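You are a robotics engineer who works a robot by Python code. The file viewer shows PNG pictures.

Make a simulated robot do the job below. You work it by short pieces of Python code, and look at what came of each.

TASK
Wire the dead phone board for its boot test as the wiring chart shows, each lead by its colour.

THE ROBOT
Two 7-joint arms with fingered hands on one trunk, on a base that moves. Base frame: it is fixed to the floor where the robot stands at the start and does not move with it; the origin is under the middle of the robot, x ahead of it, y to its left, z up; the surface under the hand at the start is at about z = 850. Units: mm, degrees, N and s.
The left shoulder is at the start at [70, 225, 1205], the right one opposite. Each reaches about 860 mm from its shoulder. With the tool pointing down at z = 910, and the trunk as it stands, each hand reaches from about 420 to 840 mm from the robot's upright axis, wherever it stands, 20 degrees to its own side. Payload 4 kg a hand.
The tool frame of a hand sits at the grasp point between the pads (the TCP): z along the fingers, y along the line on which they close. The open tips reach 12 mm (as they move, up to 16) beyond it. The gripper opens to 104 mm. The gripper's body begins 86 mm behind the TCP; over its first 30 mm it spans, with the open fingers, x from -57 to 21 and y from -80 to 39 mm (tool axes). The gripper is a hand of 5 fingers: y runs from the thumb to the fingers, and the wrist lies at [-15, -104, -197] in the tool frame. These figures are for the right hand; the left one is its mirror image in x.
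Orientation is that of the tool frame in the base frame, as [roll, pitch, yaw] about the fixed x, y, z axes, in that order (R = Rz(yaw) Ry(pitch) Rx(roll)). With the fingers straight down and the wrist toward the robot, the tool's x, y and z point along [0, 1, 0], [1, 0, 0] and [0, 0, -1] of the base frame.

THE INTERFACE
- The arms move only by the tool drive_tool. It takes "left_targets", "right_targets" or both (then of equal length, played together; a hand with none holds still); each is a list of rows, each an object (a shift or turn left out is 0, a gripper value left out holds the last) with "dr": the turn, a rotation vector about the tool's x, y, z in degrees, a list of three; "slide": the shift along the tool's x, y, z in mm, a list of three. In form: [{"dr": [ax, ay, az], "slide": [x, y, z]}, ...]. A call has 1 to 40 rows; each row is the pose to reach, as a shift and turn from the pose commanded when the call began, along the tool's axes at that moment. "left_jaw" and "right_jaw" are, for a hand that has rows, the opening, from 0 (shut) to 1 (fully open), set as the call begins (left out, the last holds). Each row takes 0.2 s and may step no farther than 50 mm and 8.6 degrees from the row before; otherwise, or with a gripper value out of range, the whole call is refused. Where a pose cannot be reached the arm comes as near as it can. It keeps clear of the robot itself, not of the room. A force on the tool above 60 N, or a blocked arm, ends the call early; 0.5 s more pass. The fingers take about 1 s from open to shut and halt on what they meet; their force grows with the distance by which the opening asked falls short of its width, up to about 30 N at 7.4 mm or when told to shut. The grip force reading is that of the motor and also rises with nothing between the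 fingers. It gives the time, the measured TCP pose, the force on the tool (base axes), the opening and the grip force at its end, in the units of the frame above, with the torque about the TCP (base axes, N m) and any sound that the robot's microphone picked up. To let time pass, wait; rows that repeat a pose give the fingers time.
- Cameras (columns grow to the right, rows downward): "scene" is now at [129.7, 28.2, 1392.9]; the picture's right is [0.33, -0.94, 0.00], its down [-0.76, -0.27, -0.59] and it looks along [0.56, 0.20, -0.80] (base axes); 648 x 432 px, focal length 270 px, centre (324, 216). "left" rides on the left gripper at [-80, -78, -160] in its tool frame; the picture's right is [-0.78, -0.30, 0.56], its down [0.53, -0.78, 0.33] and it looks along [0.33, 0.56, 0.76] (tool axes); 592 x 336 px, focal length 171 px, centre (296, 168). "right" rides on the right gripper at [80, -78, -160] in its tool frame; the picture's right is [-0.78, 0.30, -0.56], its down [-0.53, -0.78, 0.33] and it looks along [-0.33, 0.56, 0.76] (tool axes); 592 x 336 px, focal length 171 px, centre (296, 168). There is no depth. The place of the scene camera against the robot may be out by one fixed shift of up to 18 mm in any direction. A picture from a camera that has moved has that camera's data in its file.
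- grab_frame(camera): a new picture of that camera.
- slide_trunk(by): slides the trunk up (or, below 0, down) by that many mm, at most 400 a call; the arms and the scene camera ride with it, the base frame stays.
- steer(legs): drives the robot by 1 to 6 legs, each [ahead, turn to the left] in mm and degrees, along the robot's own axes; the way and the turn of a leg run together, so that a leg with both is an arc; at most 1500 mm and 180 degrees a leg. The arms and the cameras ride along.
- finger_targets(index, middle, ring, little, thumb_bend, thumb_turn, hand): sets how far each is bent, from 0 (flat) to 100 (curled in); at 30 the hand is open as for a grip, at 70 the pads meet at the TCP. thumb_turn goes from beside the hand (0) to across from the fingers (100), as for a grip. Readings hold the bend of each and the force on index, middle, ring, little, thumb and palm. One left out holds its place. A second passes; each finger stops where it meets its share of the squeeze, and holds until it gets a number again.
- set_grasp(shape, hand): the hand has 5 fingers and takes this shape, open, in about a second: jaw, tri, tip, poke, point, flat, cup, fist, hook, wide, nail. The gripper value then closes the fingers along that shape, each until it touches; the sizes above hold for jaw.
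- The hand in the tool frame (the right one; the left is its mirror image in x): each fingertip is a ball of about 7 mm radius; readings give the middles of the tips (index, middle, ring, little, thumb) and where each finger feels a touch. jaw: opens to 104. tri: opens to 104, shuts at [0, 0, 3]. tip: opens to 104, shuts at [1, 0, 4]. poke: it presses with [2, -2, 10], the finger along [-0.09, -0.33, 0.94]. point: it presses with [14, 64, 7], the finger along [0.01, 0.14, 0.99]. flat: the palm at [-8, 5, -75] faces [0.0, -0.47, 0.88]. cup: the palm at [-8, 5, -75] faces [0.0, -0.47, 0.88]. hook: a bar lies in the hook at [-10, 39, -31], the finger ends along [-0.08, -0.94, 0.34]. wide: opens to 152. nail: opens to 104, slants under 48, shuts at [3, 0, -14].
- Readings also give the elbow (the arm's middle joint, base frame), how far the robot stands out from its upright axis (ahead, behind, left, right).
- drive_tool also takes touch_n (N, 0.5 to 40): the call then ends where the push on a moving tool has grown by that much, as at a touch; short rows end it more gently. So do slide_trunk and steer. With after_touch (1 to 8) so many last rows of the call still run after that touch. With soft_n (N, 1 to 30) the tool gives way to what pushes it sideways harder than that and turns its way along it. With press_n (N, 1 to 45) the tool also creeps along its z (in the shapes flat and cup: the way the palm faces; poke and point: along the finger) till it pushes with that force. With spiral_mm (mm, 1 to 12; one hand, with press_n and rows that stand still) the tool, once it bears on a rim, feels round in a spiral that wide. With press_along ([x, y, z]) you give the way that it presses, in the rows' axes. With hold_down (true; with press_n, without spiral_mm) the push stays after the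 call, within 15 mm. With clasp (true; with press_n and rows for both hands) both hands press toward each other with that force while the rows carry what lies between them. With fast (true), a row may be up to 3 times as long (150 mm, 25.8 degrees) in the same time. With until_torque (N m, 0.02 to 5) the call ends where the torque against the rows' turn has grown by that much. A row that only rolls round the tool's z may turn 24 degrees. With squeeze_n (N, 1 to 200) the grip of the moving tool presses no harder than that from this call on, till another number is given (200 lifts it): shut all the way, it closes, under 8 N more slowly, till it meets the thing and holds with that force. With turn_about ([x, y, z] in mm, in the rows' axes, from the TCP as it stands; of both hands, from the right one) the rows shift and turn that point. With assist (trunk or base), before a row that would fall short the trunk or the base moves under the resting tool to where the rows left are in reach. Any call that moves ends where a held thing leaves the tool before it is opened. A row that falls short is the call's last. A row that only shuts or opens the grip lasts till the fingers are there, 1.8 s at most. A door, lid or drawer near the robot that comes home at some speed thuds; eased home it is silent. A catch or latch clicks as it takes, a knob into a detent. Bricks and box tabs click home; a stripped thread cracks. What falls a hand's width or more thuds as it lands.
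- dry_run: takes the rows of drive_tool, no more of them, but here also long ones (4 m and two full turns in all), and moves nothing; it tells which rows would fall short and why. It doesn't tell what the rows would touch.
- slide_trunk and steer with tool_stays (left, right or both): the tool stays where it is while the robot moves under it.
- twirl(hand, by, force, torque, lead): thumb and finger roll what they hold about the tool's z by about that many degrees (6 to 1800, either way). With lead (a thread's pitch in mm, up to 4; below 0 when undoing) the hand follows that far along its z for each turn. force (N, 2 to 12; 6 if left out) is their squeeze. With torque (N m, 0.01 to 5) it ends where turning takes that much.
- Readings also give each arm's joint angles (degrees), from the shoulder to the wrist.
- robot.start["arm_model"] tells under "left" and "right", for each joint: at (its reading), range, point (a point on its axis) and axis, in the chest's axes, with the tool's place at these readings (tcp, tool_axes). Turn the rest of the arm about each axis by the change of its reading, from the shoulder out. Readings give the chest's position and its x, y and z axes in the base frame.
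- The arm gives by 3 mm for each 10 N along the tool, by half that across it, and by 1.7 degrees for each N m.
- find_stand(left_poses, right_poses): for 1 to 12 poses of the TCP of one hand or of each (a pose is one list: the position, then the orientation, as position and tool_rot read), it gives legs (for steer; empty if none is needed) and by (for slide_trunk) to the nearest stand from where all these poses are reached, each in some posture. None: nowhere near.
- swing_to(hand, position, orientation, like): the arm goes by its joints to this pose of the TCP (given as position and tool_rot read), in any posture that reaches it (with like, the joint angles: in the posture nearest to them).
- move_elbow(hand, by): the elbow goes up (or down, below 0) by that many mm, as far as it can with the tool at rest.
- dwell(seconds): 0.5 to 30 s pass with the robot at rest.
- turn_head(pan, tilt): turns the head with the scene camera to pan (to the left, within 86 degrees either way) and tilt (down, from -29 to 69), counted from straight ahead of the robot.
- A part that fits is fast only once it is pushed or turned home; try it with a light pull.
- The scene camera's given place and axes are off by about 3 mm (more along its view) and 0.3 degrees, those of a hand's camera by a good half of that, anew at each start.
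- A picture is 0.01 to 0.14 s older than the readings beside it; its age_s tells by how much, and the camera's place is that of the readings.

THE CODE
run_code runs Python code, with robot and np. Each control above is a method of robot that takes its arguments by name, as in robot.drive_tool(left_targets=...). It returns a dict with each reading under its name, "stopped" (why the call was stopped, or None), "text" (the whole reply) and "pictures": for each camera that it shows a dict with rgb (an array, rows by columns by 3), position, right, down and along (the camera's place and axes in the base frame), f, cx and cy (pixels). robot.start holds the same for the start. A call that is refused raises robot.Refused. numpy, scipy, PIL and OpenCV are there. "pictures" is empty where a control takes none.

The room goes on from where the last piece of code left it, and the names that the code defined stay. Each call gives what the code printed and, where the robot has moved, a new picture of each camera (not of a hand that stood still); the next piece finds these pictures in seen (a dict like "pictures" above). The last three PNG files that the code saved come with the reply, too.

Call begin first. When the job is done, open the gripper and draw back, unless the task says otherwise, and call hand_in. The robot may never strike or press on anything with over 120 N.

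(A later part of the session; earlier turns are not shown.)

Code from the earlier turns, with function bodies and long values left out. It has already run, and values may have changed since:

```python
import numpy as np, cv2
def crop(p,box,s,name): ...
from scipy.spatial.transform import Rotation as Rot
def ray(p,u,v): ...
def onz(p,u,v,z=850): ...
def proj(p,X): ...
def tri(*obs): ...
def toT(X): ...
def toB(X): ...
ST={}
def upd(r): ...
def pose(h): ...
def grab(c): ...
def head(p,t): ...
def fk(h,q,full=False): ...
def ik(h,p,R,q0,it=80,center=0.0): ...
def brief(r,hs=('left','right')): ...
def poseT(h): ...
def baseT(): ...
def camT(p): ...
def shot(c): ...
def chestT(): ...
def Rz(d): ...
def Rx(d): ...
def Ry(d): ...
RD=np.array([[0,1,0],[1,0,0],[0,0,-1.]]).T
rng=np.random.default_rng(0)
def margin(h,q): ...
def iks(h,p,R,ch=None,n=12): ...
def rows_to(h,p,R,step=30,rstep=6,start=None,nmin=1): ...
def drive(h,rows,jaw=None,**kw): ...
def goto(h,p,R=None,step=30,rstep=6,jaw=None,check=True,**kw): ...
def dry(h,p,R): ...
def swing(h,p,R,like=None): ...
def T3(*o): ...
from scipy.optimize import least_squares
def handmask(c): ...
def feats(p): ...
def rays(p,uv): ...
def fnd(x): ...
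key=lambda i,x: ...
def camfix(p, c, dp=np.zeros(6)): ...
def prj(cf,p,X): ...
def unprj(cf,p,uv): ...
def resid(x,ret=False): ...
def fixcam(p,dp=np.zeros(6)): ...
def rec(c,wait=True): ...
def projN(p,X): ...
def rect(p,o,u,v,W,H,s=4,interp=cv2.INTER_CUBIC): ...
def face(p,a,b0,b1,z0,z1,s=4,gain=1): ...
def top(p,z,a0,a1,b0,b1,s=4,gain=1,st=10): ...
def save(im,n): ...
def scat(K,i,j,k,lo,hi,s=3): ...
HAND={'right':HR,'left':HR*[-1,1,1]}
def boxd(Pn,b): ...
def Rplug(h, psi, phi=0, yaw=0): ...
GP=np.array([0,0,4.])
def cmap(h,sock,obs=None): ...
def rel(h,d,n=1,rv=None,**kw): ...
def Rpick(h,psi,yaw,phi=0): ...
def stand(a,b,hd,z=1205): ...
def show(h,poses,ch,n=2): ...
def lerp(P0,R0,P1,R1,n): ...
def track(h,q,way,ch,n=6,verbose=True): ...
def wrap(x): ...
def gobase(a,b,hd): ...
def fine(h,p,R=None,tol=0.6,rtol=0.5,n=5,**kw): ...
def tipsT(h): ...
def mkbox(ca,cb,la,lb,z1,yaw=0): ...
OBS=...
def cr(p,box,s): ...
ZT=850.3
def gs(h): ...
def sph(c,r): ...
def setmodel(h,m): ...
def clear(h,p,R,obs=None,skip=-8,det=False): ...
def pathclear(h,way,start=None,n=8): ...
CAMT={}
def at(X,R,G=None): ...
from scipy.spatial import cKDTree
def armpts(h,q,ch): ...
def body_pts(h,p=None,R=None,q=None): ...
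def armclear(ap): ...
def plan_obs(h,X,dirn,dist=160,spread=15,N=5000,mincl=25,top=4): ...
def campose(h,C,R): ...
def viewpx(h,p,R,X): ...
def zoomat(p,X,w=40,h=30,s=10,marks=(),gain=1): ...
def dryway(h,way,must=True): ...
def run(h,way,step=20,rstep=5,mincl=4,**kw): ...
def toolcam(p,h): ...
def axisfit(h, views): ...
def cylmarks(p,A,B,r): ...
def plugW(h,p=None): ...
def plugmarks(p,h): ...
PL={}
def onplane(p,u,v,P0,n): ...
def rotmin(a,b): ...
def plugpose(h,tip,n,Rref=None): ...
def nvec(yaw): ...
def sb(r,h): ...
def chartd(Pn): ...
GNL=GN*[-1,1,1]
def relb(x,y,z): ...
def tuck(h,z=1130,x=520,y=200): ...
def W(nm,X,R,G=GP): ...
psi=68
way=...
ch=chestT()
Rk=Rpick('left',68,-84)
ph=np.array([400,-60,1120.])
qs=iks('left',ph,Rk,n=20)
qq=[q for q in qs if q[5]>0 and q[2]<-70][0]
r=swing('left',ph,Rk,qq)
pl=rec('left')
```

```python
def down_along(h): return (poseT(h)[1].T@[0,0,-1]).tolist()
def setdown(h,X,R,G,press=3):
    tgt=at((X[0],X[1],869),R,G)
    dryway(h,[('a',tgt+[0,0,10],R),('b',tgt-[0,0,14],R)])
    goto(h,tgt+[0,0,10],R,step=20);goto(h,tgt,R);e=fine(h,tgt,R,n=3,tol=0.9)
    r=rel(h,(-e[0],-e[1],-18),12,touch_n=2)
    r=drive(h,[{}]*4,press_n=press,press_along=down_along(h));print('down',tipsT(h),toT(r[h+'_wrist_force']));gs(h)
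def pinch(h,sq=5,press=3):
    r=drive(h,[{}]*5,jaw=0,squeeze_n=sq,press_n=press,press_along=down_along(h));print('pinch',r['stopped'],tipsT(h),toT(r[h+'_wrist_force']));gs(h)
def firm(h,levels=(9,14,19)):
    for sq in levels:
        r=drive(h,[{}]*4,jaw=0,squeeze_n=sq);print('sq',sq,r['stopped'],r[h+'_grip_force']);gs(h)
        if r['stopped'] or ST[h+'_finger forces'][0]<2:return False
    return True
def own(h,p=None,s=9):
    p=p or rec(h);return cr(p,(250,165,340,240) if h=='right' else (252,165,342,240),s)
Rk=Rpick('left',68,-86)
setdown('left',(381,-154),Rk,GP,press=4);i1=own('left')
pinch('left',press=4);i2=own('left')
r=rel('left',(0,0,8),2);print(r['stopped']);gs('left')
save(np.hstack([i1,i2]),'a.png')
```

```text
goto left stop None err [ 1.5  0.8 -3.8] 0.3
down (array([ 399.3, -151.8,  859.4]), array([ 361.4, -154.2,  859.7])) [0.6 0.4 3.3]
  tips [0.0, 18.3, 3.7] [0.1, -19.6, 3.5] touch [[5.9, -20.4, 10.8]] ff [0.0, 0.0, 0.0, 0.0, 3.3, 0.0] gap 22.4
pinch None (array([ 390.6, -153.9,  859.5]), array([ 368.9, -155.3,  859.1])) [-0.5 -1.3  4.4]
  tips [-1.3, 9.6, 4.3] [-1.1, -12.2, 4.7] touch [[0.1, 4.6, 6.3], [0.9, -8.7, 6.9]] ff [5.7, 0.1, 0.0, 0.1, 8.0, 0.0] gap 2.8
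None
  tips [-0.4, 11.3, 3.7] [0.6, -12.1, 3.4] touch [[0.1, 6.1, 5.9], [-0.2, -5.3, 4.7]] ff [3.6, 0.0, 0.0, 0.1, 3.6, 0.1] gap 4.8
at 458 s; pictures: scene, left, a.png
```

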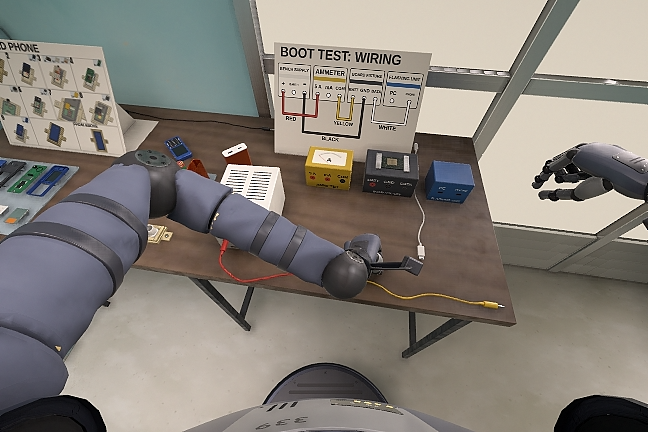

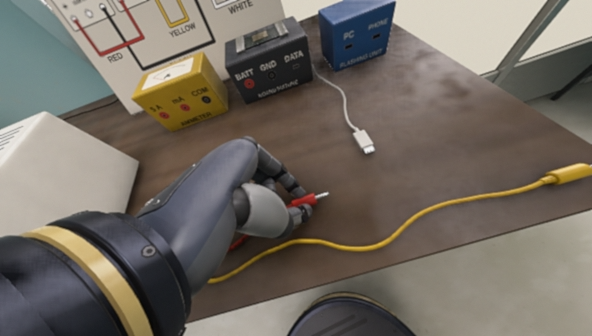

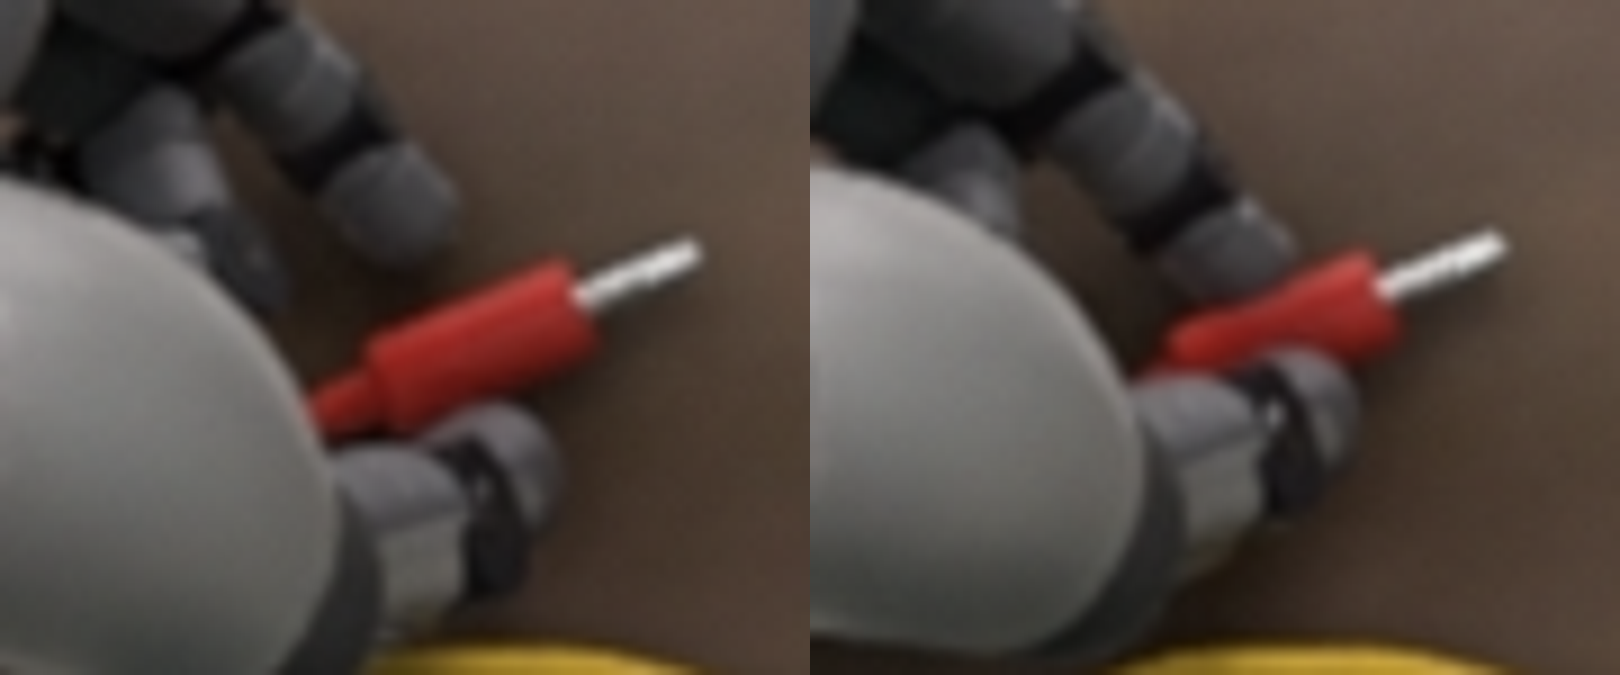

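```python
R2=Rpick('left',68,-55)
run('left',[W('m',(410,-130,868),Rpick('left',68,-72)),W('n',(440,-110,866),R2)],step=8,rstep=3);gs('left')
r=rel('left',(0,0,-12),8,touch_n=1.5);print(r['stopped'],tipsT('left'))
drive('left',[{}]*4,jaw=0.22)
rel('left',(0,0,30),3)
Rk=Rpick('left',80,-55)
run('left',[W('above',(428,-93,925),Rk)])
upd(robot.set_grasp(shape='nail',hand='left'));drive('left',[{}]*4,jaw=0.22);setmodel('left','nail')
run('left',[W('above',(425,-88,900),Rk,GNL)])
pl=rec('left');print(ST['left_fingertips'])
save(top(pl,856,400,490,-60,-160,10),'a.png')
```

```text
goto left stop None err [ 0.2 -3.1  0.5] 0.3
  tips [-1.2, 11.5, 3.6] [-1.5, -11.2, 3.0] touch [[-0.7, 5.9, 6.7], [-0.2, -5.2, 5.0]] ff [3.9, 0.1, 0.0, 0.1, 3.9, 0.1] gap 5.4
stopped in row 7 (left hand): the force on the tool changed by as much as was asked; the commanded pose now lies on the row's line, as far along as the tool got (array([ 448.6, -108.6,  858.9]), array([ 431.3, -120.4,  858.9]))
[[-3.2, 18.6, -14.0], [8.5, -3.5, -46.9], [25.4, -6.6, -56.2], [36.3, -7.3, -62.2], [-2.2, -19.9, -15.5]]
at 471 s; pictures: scene, left, a.png
```

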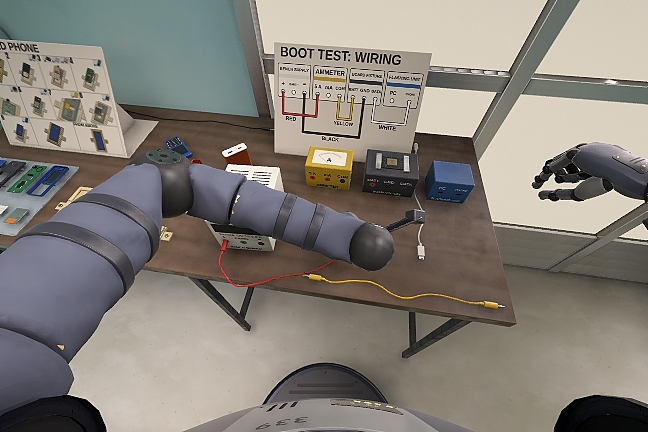

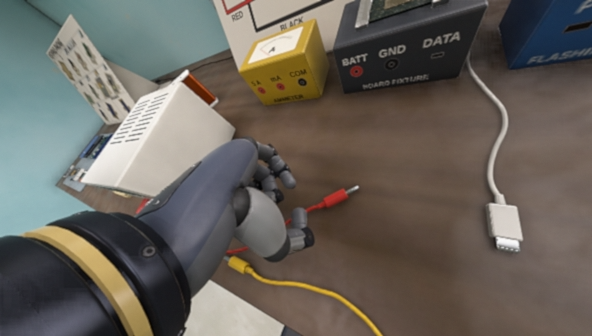

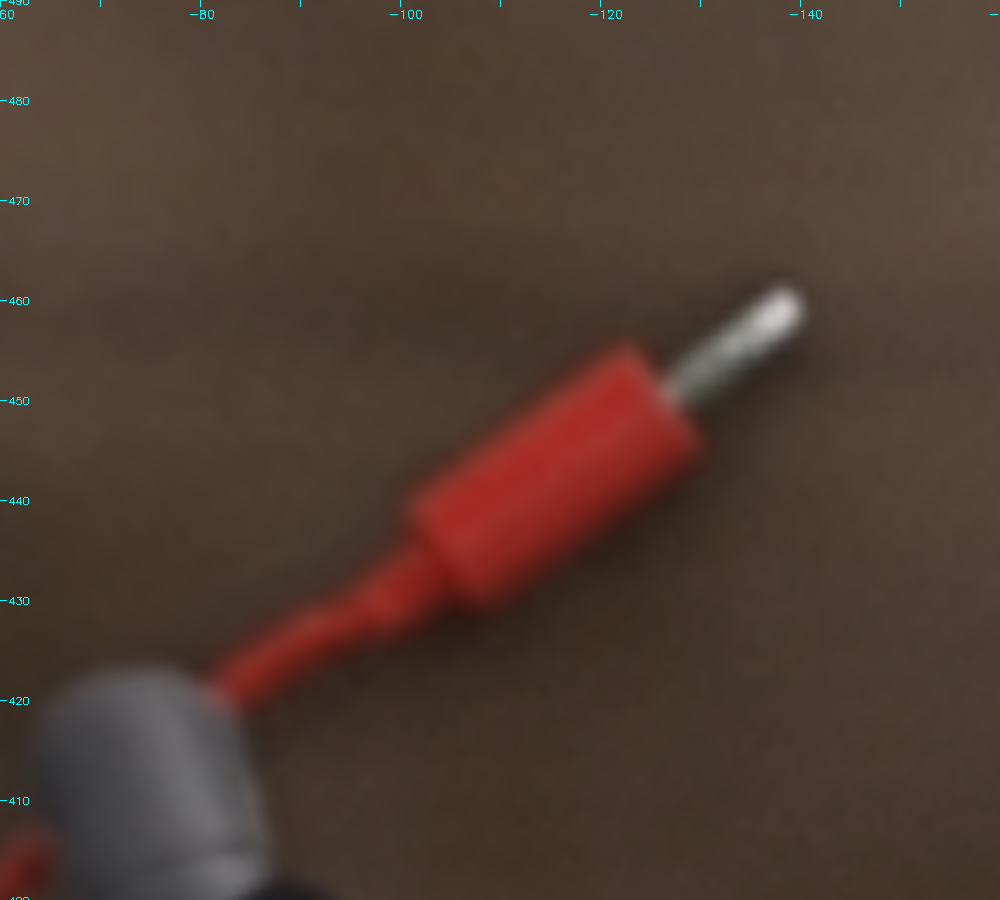

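```python
GO={'left':np.array([-2.7,-0.6,-14.5]),'right':np.array([2.3,-0.2,-14.2])}
Rk=Rpick('left',80,-53.5)
setdown('left',(441,-113.9),Rk,GO['left']);i1=own('left')
pinch('left');i2=own('left')
r=rel('left',(0,0,8),2);print(r['stopped']);gs('left')
print(firm('left',(9,14,19,23)));i3=own('left')
save(np.hstack([i2,i3]),'a.png')
```

```text
down (array([456.9, -99.7, 857.6]), array([ 425.6, -122.7,  857.9])) [ 0.2 -0.3  5.2]
  tips [-1.9, 19.2, -14.8] [-1.8, -19.6, -15.1] touch [[-1.1, 17.7, -6.2], [1.2, -20.9, -7.5]] ff [2.0, 0.0, 0.0, 0.0, 2.7, 0.0] gap 22.9
pinch None (array([ 450.1, -105.8,  856.2]), array([ 430.8, -117.7,  859.8])) [0.3 0.1 2.2]
  tips [-4.3, 10.1, -12.7] [-3.1, -12.5, -16.6] touch [[-3.6, 7.0, -11.7], [-3.2, -8.1, -15.2]] ff [5.5, 0.0, 0.1, 0.0, 4.0, 0.1] gap 7.9
None
  tips [-3.1, 8.7, -13.0] [-3.1, -12.5, -16.6] touch [[-2.9, 5.2, -12.5], [-3.1, -6.6, -14.2]] ff [4.1, 0.0, 0.0, 0.1, 4.0, 0.0] gap 6.7
sq 9 None 9.1
  tips [-4.0, 8.1, -14.9] [-2.0, -13.4, -14.8] touch [[-1.7, 4.2, -13.5], [-1.5, -8.2, -14.4]] ff [7.8, 0.0, 0.0, 0.0, 8.0, 0.0] gap 5.8
sq 14 None 5.8
  tips [-3.2, 8.2, -12.9] [-2.9, -13.8, -15.4] touch [[-2.6, 4.0, -13.2], [-2.7, -7.4, -14.2]] ff [7.2, 0.0, 0.0, 0.1, 7.3, 0.0] gap 4.4
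sq 19 None 8.4
  tips [-3.2, 8.2, -12.9] [-2.9, -13.8, -15.4] touch [[-3.4, 3.5, -12.6], [-2.5, -7.1, -13.7]] ff [7.8, 0.0, 0.0, 0.0, 7.8, 0.0] gap 4.7
sq 23 None 10.2
  tips [-5.2, 8.5, -12.8] [-2.9, -13.8, -15.4] touch [[-4.4, 3.8, -13.1], [-3.8, -7.9, -14.1]] ff [9.0, 0.0, 0.1, 0.0, 9.0, 0.0] gap 4.3
True
at 483 s; pictures: scene, left, a.png
```

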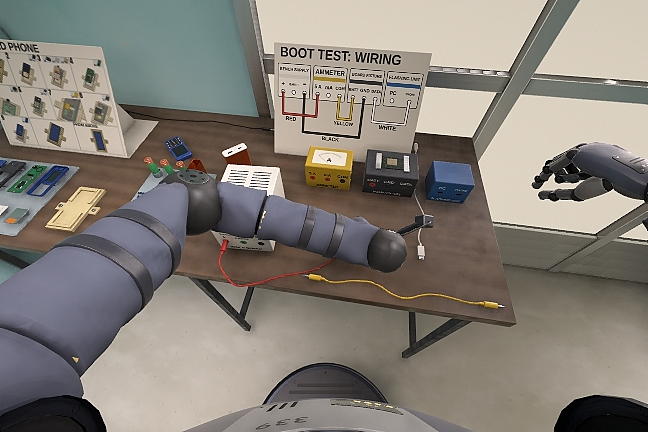

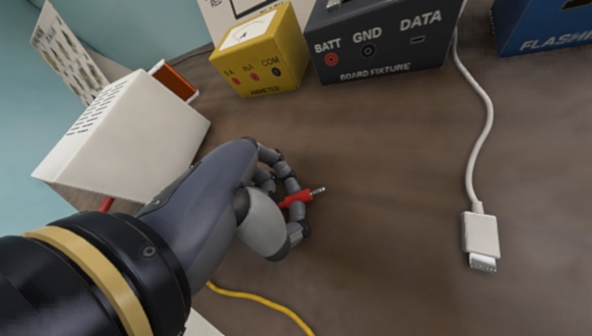

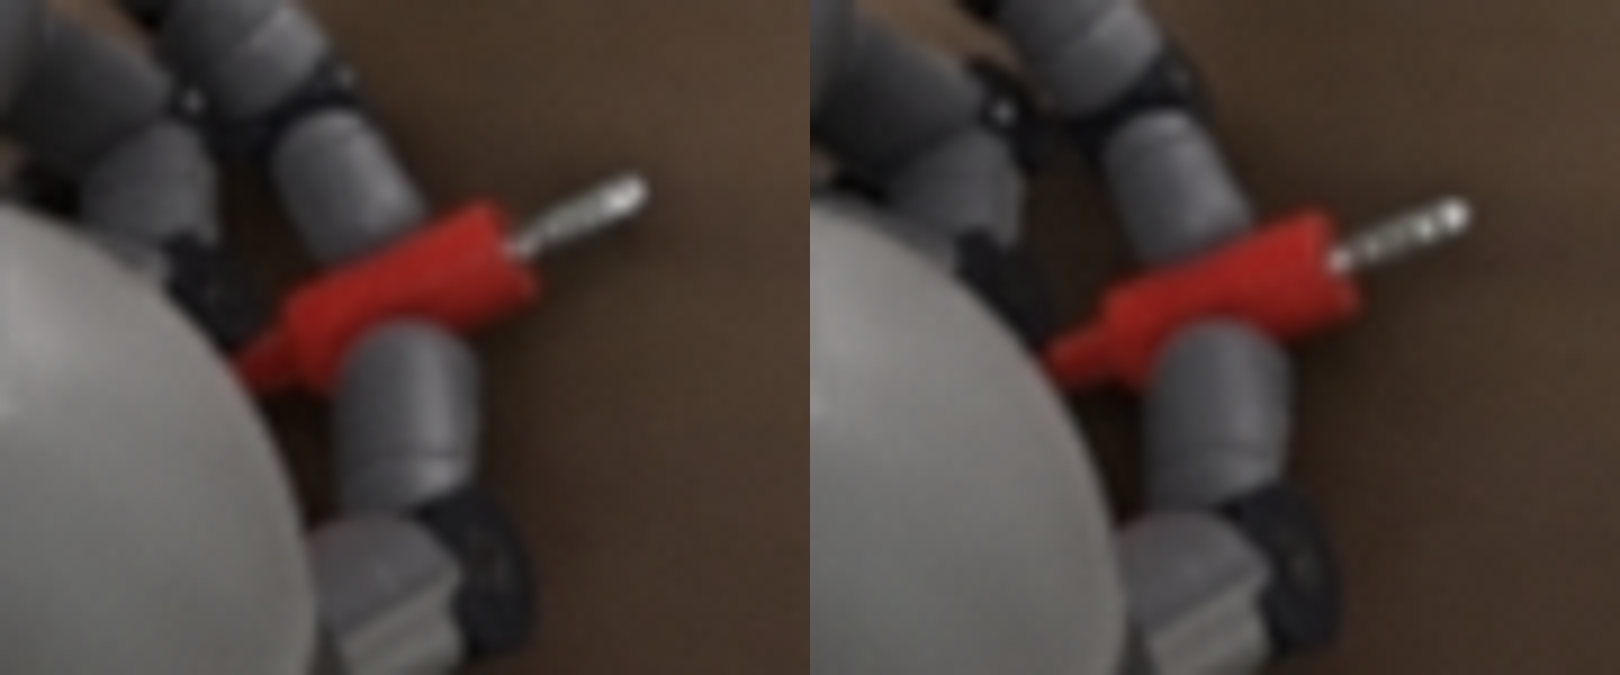

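```python
print(firm('left',(23,30,38)));i3=own('left')
upd(robot.dwell(seconds=2));gs('left');i4=own('left')
save(np.hstack([i3,i4]),'a.png')
```

```text
sq 23 None 10.4
  tips [-5.2, 8.5, -12.8] [-2.9, -13.8, -15.4] touch [[-4.4, 3.3, -12.1], [-2.4, -7.4, -13.9]] ff [9.0, 0.1, 0.1, 0.0, 9.0, 0.0] gap 4.3
sq 30 None 13.3
  tips [-9.6, 6.8, -14.1] [-3.1, -12.0, -15.0] touch [[-6.4, 4.1, -12.2], [-4.6, -8.2, -13.4]] ff [12.6, 0.1, 0.0, 0.0, 12.8, 0.0] gap 4.4
sq 38 None 13.6
  tips [-5.5, 8.2, -12.7] [-5.0, -12.7, -15.5] touch [[-5.7, 4.0, -12.2], [-4.6, -8.3, -12.9]] ff [12.7, 0.0, 0.0, 0.0, 11.9, 0.1] gap 3.6
True
  tips [-5.5, 8.2, -12.7] [-5.0, -12.7, -15.5] touch [[-5.5, 3.7, -12.4], [-4.4, -8.5, -13.2]] ff [12.6, 0.1, 0.0, 0.0, 12.0, 0.0] gap 3.6
at 489 s; pictures: scene, a.png
```

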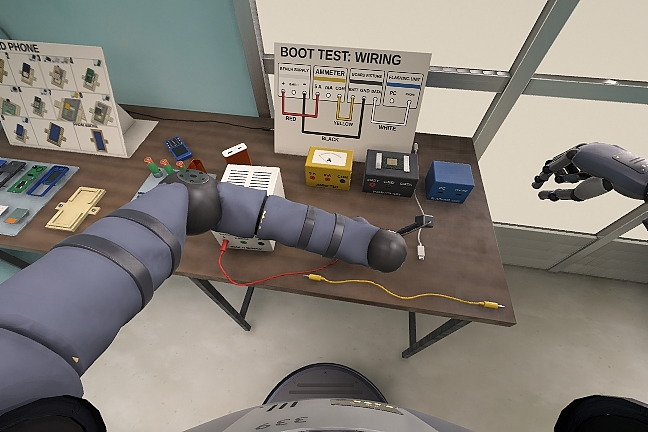

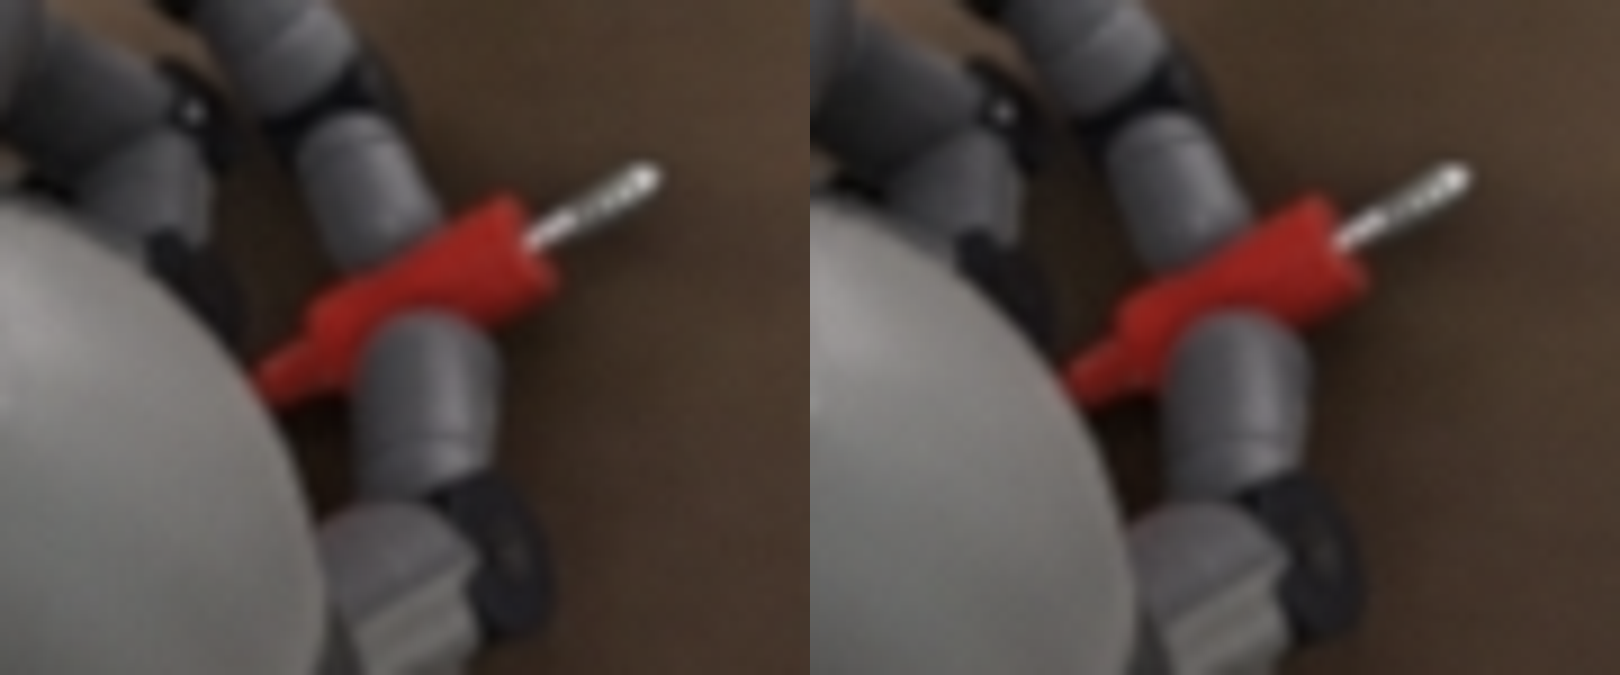

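```python
GN=np.array([-5,-2.2,-12.5]);PL['left']=(GN+30*np.array([-np.sin(np.radians(80)),0,np.cos(np.radians(80))]),np.array([-np.sin(np.radians(80)),0,np.cos(np.radians(80))]))
run('left',[W('up',(445,-95,890),Rplug('left',80,-3,-50),GN),W('mid',(490,10,895),Rplug('left',80,-10,-15),GN),W('pre',(545,44,891),Rplug('left',80,-10,0),GN)],step=12,rstep=4,mincl=2)
gs('left')
r=upd(robot.steer(legs=[[90,4]],tool_stays='left'));brief(r);print(baseT())
SEEDS=[np.array(s,float) for s in([20,25,-40,85,20,-20,0],[45,30,-50,80,90,-60,-60],[70,25,-90,80,-110,60,0])]
def plan_obs(h,X,dirn,dist=160,spread=15,N=4000,mincl=25,top=4):
    o='right' if h=='left' else 'left';oh,oa=body_pts(o);T=cKDTree(oh);Ta=cKDTree(oa)
    cp,cR=CAMT[h];X=np.array(X,float);dirn=np.array(dirn,float)/np.linalg.norm(dirn);out=[];Hs=HAND[h];HAND[h]=Hs[::12]
    q0=np.array(ST[h+'_joint angles']);ch=chestT();R0=poseT(h)[1]
    for i in range(N):
        d=Rot.from_rotvec(rng.normal(size=3)*np.radians(spread)/1.5).apply(dirn);D=dist*rng.uniform(0.85,1.25)
        u=rng.uniform(50,190)*(1 if h=='left' else -1);v=rng.uniform(-100,100)
        r_=np.array([u,v,171.]);r_/=np.linalg.norm(r_)
        A=Rot.from_rotvec(-d*rng.uniform(0,2*np.pi)).as_matrix()@Rot.align_vectors([-d],[r_])[0].as_matrix()
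        R=A@cR.T;p=X+d*D-R@cp
        c=clear(h,p,R,skip=99)
        if c<mincl:continue
        Pn=HAND[h]@R.T+p;c2=min(T.query(Pn)[0].min(),Ta.query(Pn)[0].min()-55)
        if c2<mincl:continue
        out.append((D/dist+np.degrees(np.arccos(min(1,d@dirn)))/40+np.degrees(Rot.from_matrix(R0.T@R).magnitude())/200,p,R,c,c2,D,d))
    HAND[h]=Hs;out.sort(key=lambda x:x[0]);res=[];why=[0,0,0,0]
    for s,p,R,c,c2,D,d in out[:80]:
        for sd in [q0]+SEEDS[:2]:
            q,e=ik(h,ch[1].T@(p-ch[0]),ch[1].T@R,sd,center=5)
            if e<1 and margin(h,q)>=8:break
        else:why[0]+=1;continue
        ap=armpts(h,q,ch)
        if min(T.query(ap)[0].min()-55,Ta.query(ap)[0].min()-110)<20:why[1]+=1;continue
        if armclear(ap)<15:why[2]+=1;continue
        L=(ap[6:]-ch[0])@ch[1]
        if ((L[:,0]<190)&(abs(L[:,1])<200)).any():why[3]+=1;continue
        res.append((p,R));print(np.round(p),np.round(Rot.from_matrix(R).as_euler('xyz',degrees=True)),'cl',round(c),round(c2),round(armclear(ap)),'D',round(D),np.round(d*100),np.round(q),np.round(ap[7]),np.round(viewpx(h,p,R,X)))
        if len(res)>=top:break
    print(len(out),why);return res
TABLE=[303,900,-440,1300,ZT-30,ZT]
OB=plan_obs('right',(598,46,889),(-0.5,-0.8,0.3),180,mincl=20)
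```

```text
tips [-5.5, 8.2, -12.7] [-5.0, -12.7, -15.5] touch [[-4.6, 4.3, -12.4], [-4.6, -7.6, -12.9]] ff [12.6, 0.0, 0.0, 0.1, 11.7, 0.0] gap 3.7
t=497 stop=None
 left p=[535.7  42.  877.6] rpy=[-169.9   10.1 -178.4] F=[-1.4 -0.2 -0.7] gap=3.7 ff=[12.8, 0.0, 0.0, 0.1, 11.8, 0.0] q=[  64    8  -92   88 -134  106  -18]
 right p=[ 577.5 -351.6 1079.1] rpy=[159.8   0.2 123.8] F=[-1.1  0.5  0.7] gap=3.1 ff=[0.0, 0.0, 0.1, 0.0, 0.0, 0.1] q=[ 32 110 -53 126  88  -7   5]
[ 59.5 -74.8  12.8]
[713. -27. 975.] [117.  38. 127.] cl 21 53 30 D 153 [-44. -86.  26.] [ 38.  39. -69.  90. -89. -28. 103.] [ 388. -429. 1066.] [121.  77.]
[692.   7. 988.] [120.  40. 136.] cl 34 26 48 D 155 [-53. -76.  38.] [ 34.  36. -60.  94. -87. -15.  93.] [ 376. -417. 1046.] [131. 136.]
[686. -19. 987.] [118.  47. 123.] cl 34 22 72 D 155 [-61. -74.  29.] [ 37.  39. -71.  99. -70. -33.  71.] [ 385. -429. 1063.] [146.  99.]
[691.   2. 981.] [122.  37. 142.] cl 28 31 35 D 169 [-45. -82.  36.] [ 19.  25. -33.  91. -64.  12.  59.] [ 321. -378.  991.] [144. 136.]
77 [0, 0, 0, 0]
at 497 s; pictures: scene, right, left
```

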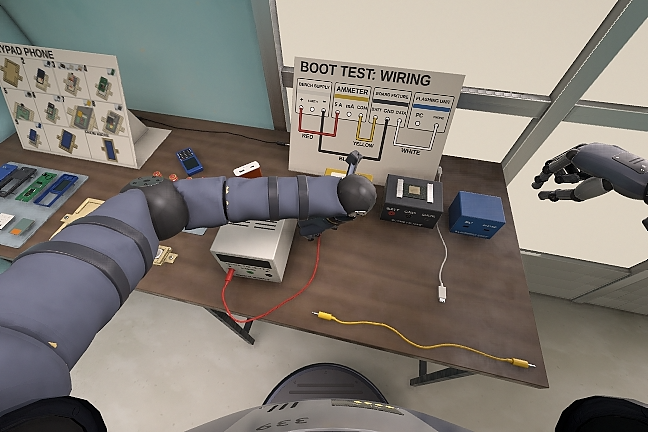

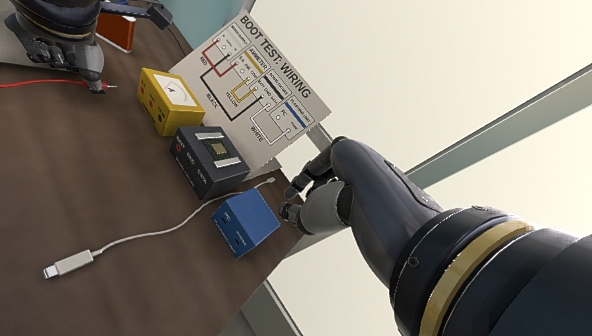

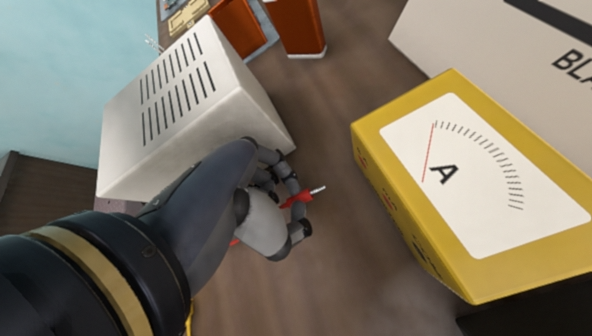

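```python
_bp=body_pts;EXTRA={}
def body_pts(h,p=None,R=None,q=None):
    a,b=_bp(h,p,R,q)
    for d in EXTRA.get(h,[]):a=np.vstack([a,_bp(h,p,R,q)[0]+d])
    return a,b
EXTRA['left']=[np.array([25,0,0]),np.array([50,0,0])]
OB=plan_obs('right',(598,46,889),(-0.5,-0.8,0.28),195,mincl=20,N=6000)
```

```text
[684. -23. 978.] [120.  34. 135.] cl 24 24 49 D 180 [-52. -79.  32.] [ 35.  42. -66.  96. -90. -22. 107.] [ 376. -445. 1067.] [144. 133.]
[697. -32. 980.] [123.  42. 135.] cl 27 23 49 D 179 [-45. -84.  31.] [ 32.  40. -58.  96. -83. -15.  89.] [ 365. -441. 1053.] [147.  91.]
[ 686.  -48. 1007.] [114.  45. 126.] cl 48 21 68 D 188 [-47. -83.  31.] [ 39.  46. -72. 101. -81. -31.  88.] [ 383. -462. 1088.] [111.  77.]
[680. -53. 996.] [118.  50. 127.] cl 38 29 75 D 195 [-48. -84.  26.] [ 38.  47. -72. 103. -76. -30.  78.] [ 378. -466. 1087.] [152.  70.]
107 [0, 0, 0, 0]
at 497 s; pictures: none, as the robot has not moved
```

```python
po,Ro=OB[3]
run('right',[('hi',po+[-20,-90,70],Ro),('o',po,Ro)],step=25)
n=nvec(0);SP=np.array([613,46.3,889.])
p,R=plugpose('left',SP-16*n,n);run('left',[('p',p,R)],step=8)
pr=rec('right');pl=rec('left',False);brief(ST)
T,d=plugW('left')
save(np.hstack([zoomat(pr,T-5*d,45,30,10,plugmarks(pr,'left')+[SP],1.4),zoomat(pl,T-20*d,28,21,14,plugmarks(pl,'left'),1.4)[:588].repeat(1,0)[:600] if False else cv2.copyMakeBorder(zoomat(pl,T-20*d,28,21,14,plugmarks(pl,'left'),1.4),0,12,0,0,0)]),'a.png')
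```

```text
goto left stop None err [ 2.9 -1.   0.3] 0.2
t=504 stop=None
 left p=[566.8  45.1 875.9] rpy=[-169.9   10.1 -178.4] F=[ 0.2  0.6 -0.5] gap=3.7 ff=[13.5, 0.0, 0.1, 0.1, 12.5, 0.0] q=[  67    6  -94   82 -131  102  -21]
 right p=[679.5 -54.7 996.1] rpy=[117.7  50.5 127.2] F=[ 0.1 -0.5 -0.4] gap=3.1 ff=[0.0, 0.1, 0.0, 0.0, 0.0, 0.0] q=[  65   47 -108  103  -69  -48   88]
zoom right origin (np.int64(101), np.int64(36)) scale 10
zoom left origin (np.int64(279), np.int64(176)) scale 14
at 504 s; pictures: scene, right, left, a.png
```

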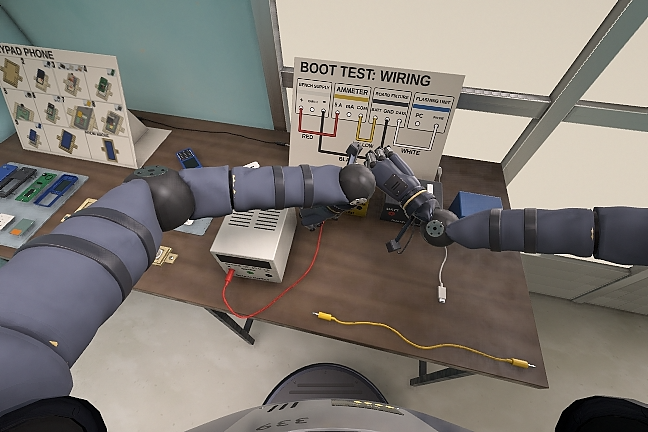

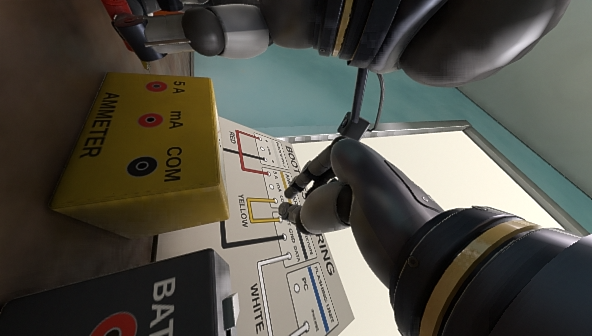

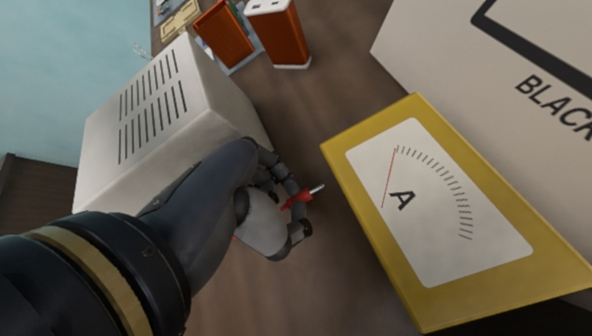

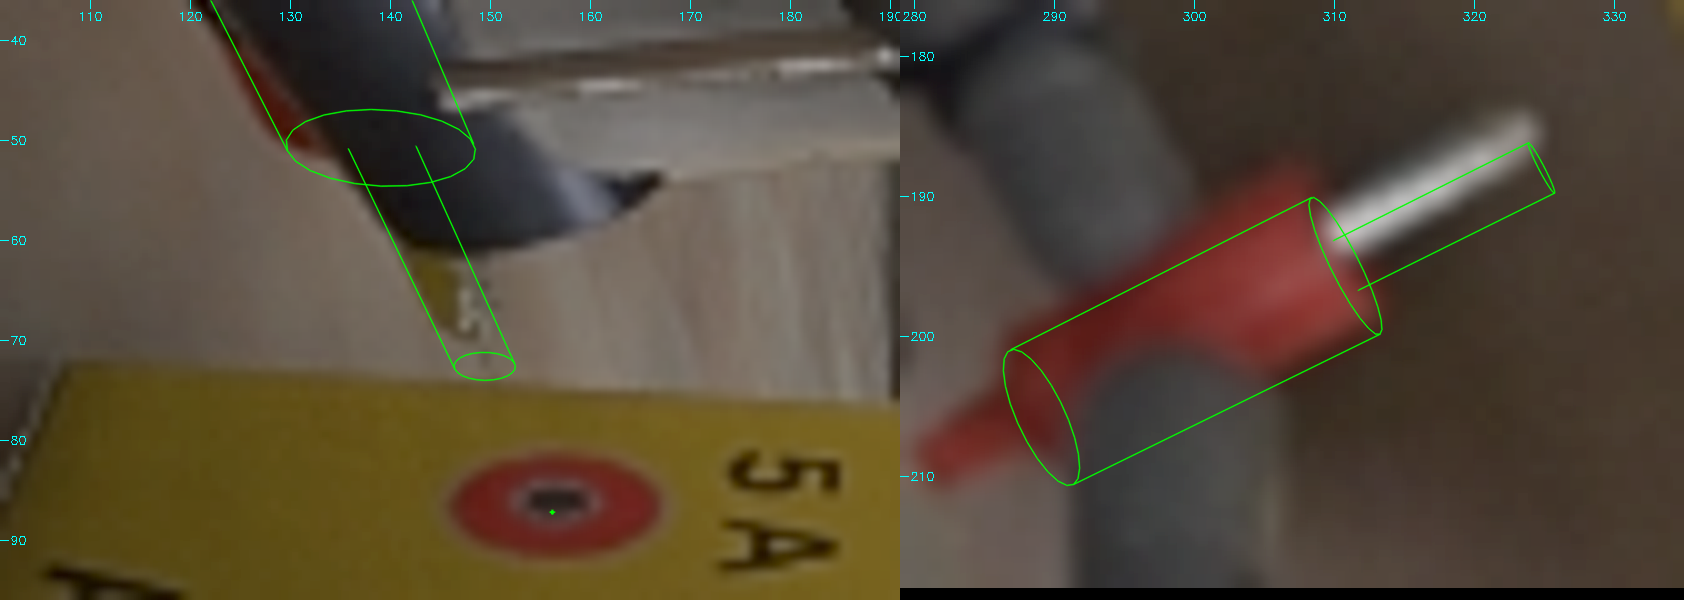

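```python
def fitplug(h,obs,prior=True,rad=5.7):
    tc=[t for t in ST[h+'_touch'] if t];g0=np.mean([tc[0],tc[-1]],0);T0,d0=PL[h]
    O=[(k,)+ray(toolcam(p,h),*uv) for p,k,uv in obs]
    e1=np.cross(d0,[0,1,0]);e1/=np.linalg.norm(e1);e2=np.cross(d0,e1)
    def un(x):
        d=d0+x[3]*e1+x[4]*e2;return T0+x[:3],d/np.linalg.norm(d)
    def f(x):
        T,d=un(x);r=[]
        for k,o,v in O:
            if k in('tip','root','rear'):
                X=T-d*dict(tip=0,root=16,rear=42)[k];r+=list(np.cross(X-o,v)/0.6)
            else:
                m=np.cross(d,v);s=(T-o)@m/np.linalg.norm(m)
                r.append((s if k=='axis' else abs(s)-(rad if k=='edge' else 2))/0.4)
        if prior:r+=list(np.cross(g0-T,d)/1.0)
        return np.r_[r,x[3:]/0.2]
    s=least_squares(f,np.zeros(5));T,d=un(s.x);PL[h]=(T,d)
    print('tip',T,'dir',d*100,'psi %.1f side %.1f'%(np.degrees(np.arctan2(abs(d[0]),d[2])),np.degrees(np.arcsin(d[1]))),'grasp-to-root %.1f'%((T-g0)@d-16),'res',np.round(s.fun,1))
def pair(pa_,pb_,h,S=None,g=1.4):
    T,d=plugW(h,pa_);T2,d2=plugW(h,pb_)
    return np.hstack([zoomat(pa_,T-8*d,45,30,10,plugmarks(pa_,h)+([S] if S is not None else []),g),zoomat(pb_,T2-20*d2,28,20,15,plugmarks(pb_,h),g)])
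fitplug('left',[(pl,'tip',(324.3,184.8)),(pl,'root',(310.3,193.2)),(pl,'rear',(288.7,204.3)),(pr,'tip',(147,69.8)),(pr,'edge',(121,36)),(pr,'edge',(129,50))])
print(plugW('left')[0],plugW('left')[1]*100,onplane(pr,156.6,86.4,SP,n))
save(pair(pr,pl,'left',SP),'a.png')
```

```text
tip [-34.5   1.5  -6.1] dir [-97.6   6.8  20.5] psi 78.2 side 3.9 grasp-to-root 16.2 res [-0.2 -0.9  0.5  0.4  0.3 -0.3 -1.   0.3  0.5  0.   0.2 -0.6  0.8 -0.8 -0.4 -0.6 -1.8 -0.2 -0.3]
[599.8  48.5 887.6] [99.7  5.9 -3.9] [613.   47.4 889.2]
zoom right origin (np.int64(98), np.int64(30)) scale 10
zoom left origin (np.int64(279), np.int64(175)) scale 15
at 504 s; pictures: a.png
```

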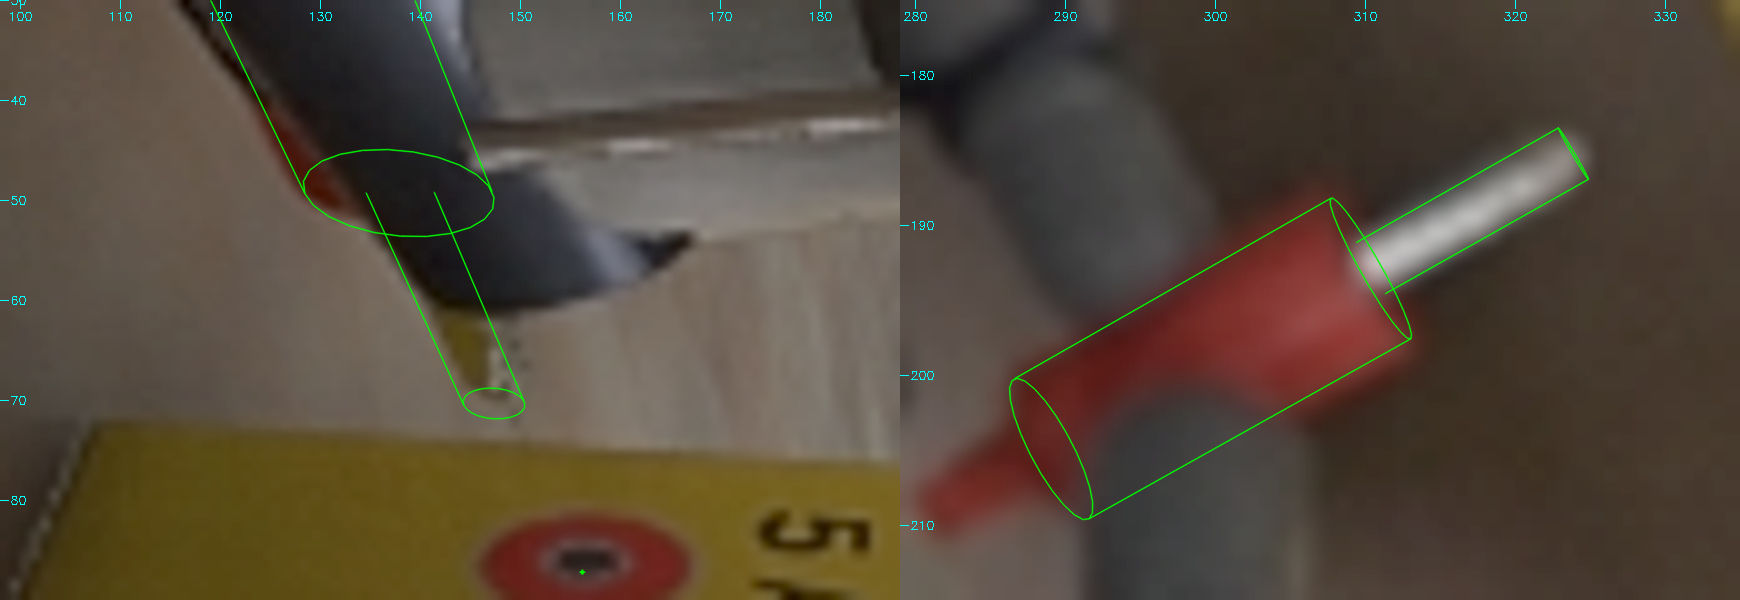

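```python
def align(h,S,n,gap=6,tol=0.6,it=6,Rref=None):
    p,R=plugpose(h,S-gap*n,n,Rref)
    for i in range(it):
        T,d=plugW(h);e=S-gap*n-T;lat=e-(e@n)*n;ang=np.degrees(np.arccos(min(1,d@n)))
        if np.linalg.norm(lat)<tol and abs(e@n)<2 and ang<0.7:break
        fine(h,p,R,n=1,tol=0,rtol=0)
    T,d=plugW(h);print('aligned',T-S,d*100,i)
def feed(h,S,n,depth=5,tn=2.5):
    T,d=plugW(h);mv=S+depth*n-T
    r=rel(h,mv,int(np.ceil(np.linalg.norm(mv))),touch_n=tn);sb(r,h);print('  depth %.1f'%((plugW(h)[0]-S)@n),plugW(h)[0]-S);return r
SP=np.array([613,46.8,889.1])
align('left',SP,n)
pr1=rec('right')
feed('left',SP,n)
pr2=rec('right')
save(np.hstack([zoomat(q,SP-8*n,40,30,10,plugmarks(q,'left')[:3]+[SP],1.5) for q in(pr1,pr2)]),'a.png')
```

```text
aligned [-5.5  0.1 -0.3] [100.   -0.5   0.3] 4
t=510 stopped in row 11 (left hand): the force on the tool changed by as much as was asked; the commanded pose now lies on the row's line, as far along as the tool got 
  tip [614.5  45.9 890. ] F [-1.4  0.   0.4] mean  ff [16.1, 0.1, 0.0, 0.0, 15.7, 0.0] []
  depth 1.5 [ 1.5 -0.9  0.9]
zoom right origin (np.int64(112), np.int64(48)) scale 10
zoom right origin (np.int64(112), np.int64(48)) scale 10
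at 511 s; pictures: scene, left, a.png
```

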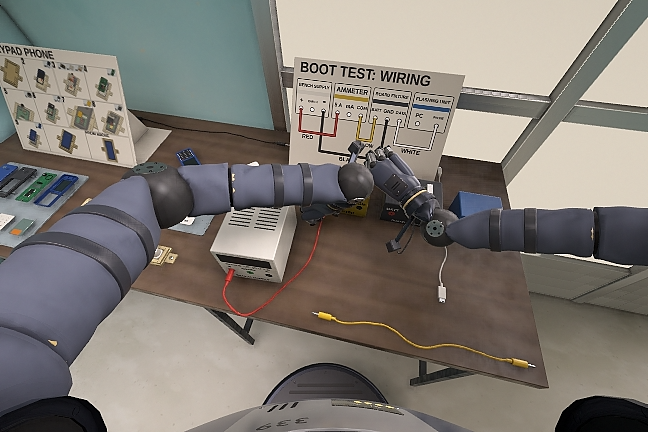

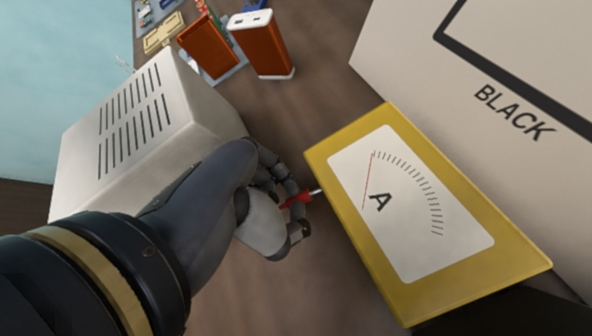

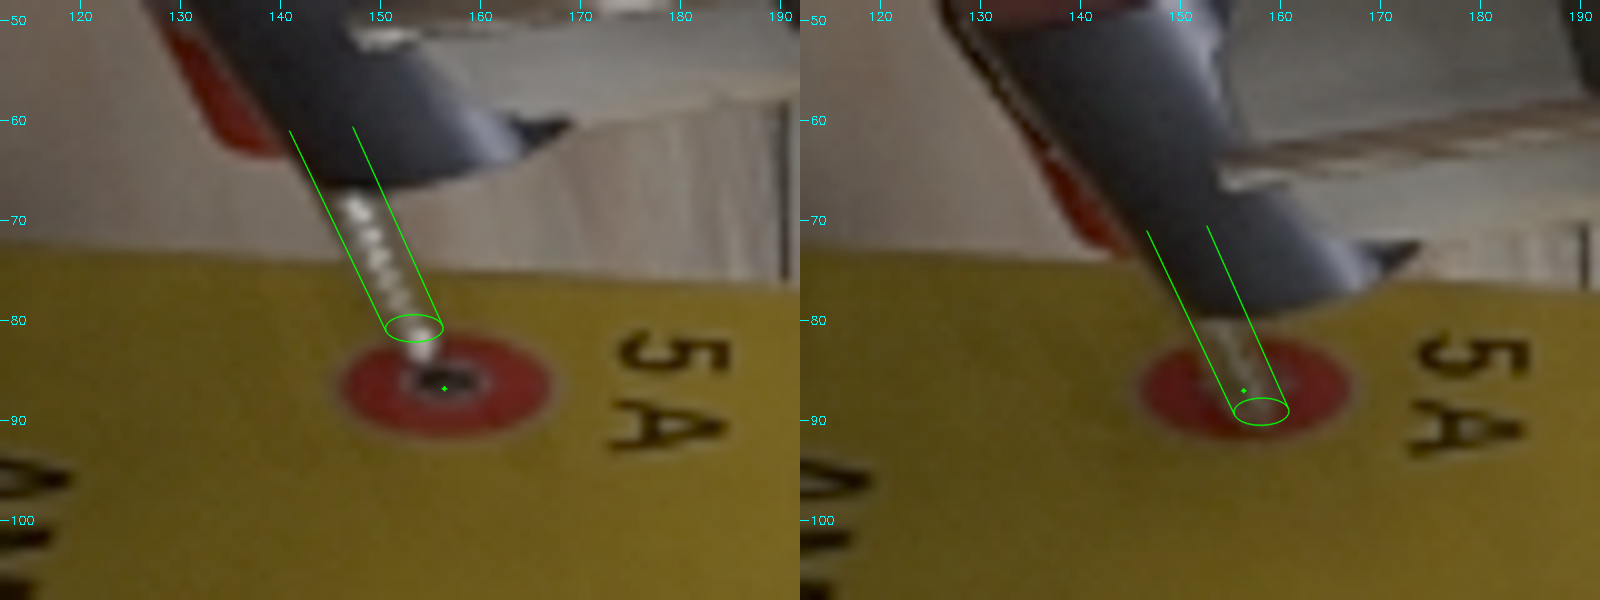

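```python
pl=rec('left');gs('left')
save(np.hstack([zoomat(pr2,SP-4*n,20,15,20,[],2.0),zoomat(pl,plugW('left')[0]-20*n,28,20,15,plugmarks(pl,'left'),1.4)]),'a.png')
```

```text
tips [-4.2, 7.7, -13.3] [-3.3, -12.3, -14.0] touch [[-3.1, 4.2, -12.1], [-3.6, -7.1, -11.9]] ff [17.9, 0.0, 0.0, 0.0, 18.2, 0.0] gap 3.6
zoom right origin (np.int64(134), np.int64(68)) scale 20
zoom left origin (np.int64(277), np.int64(174)) scale 15
at 511 s; pictures: scene, a.png
```

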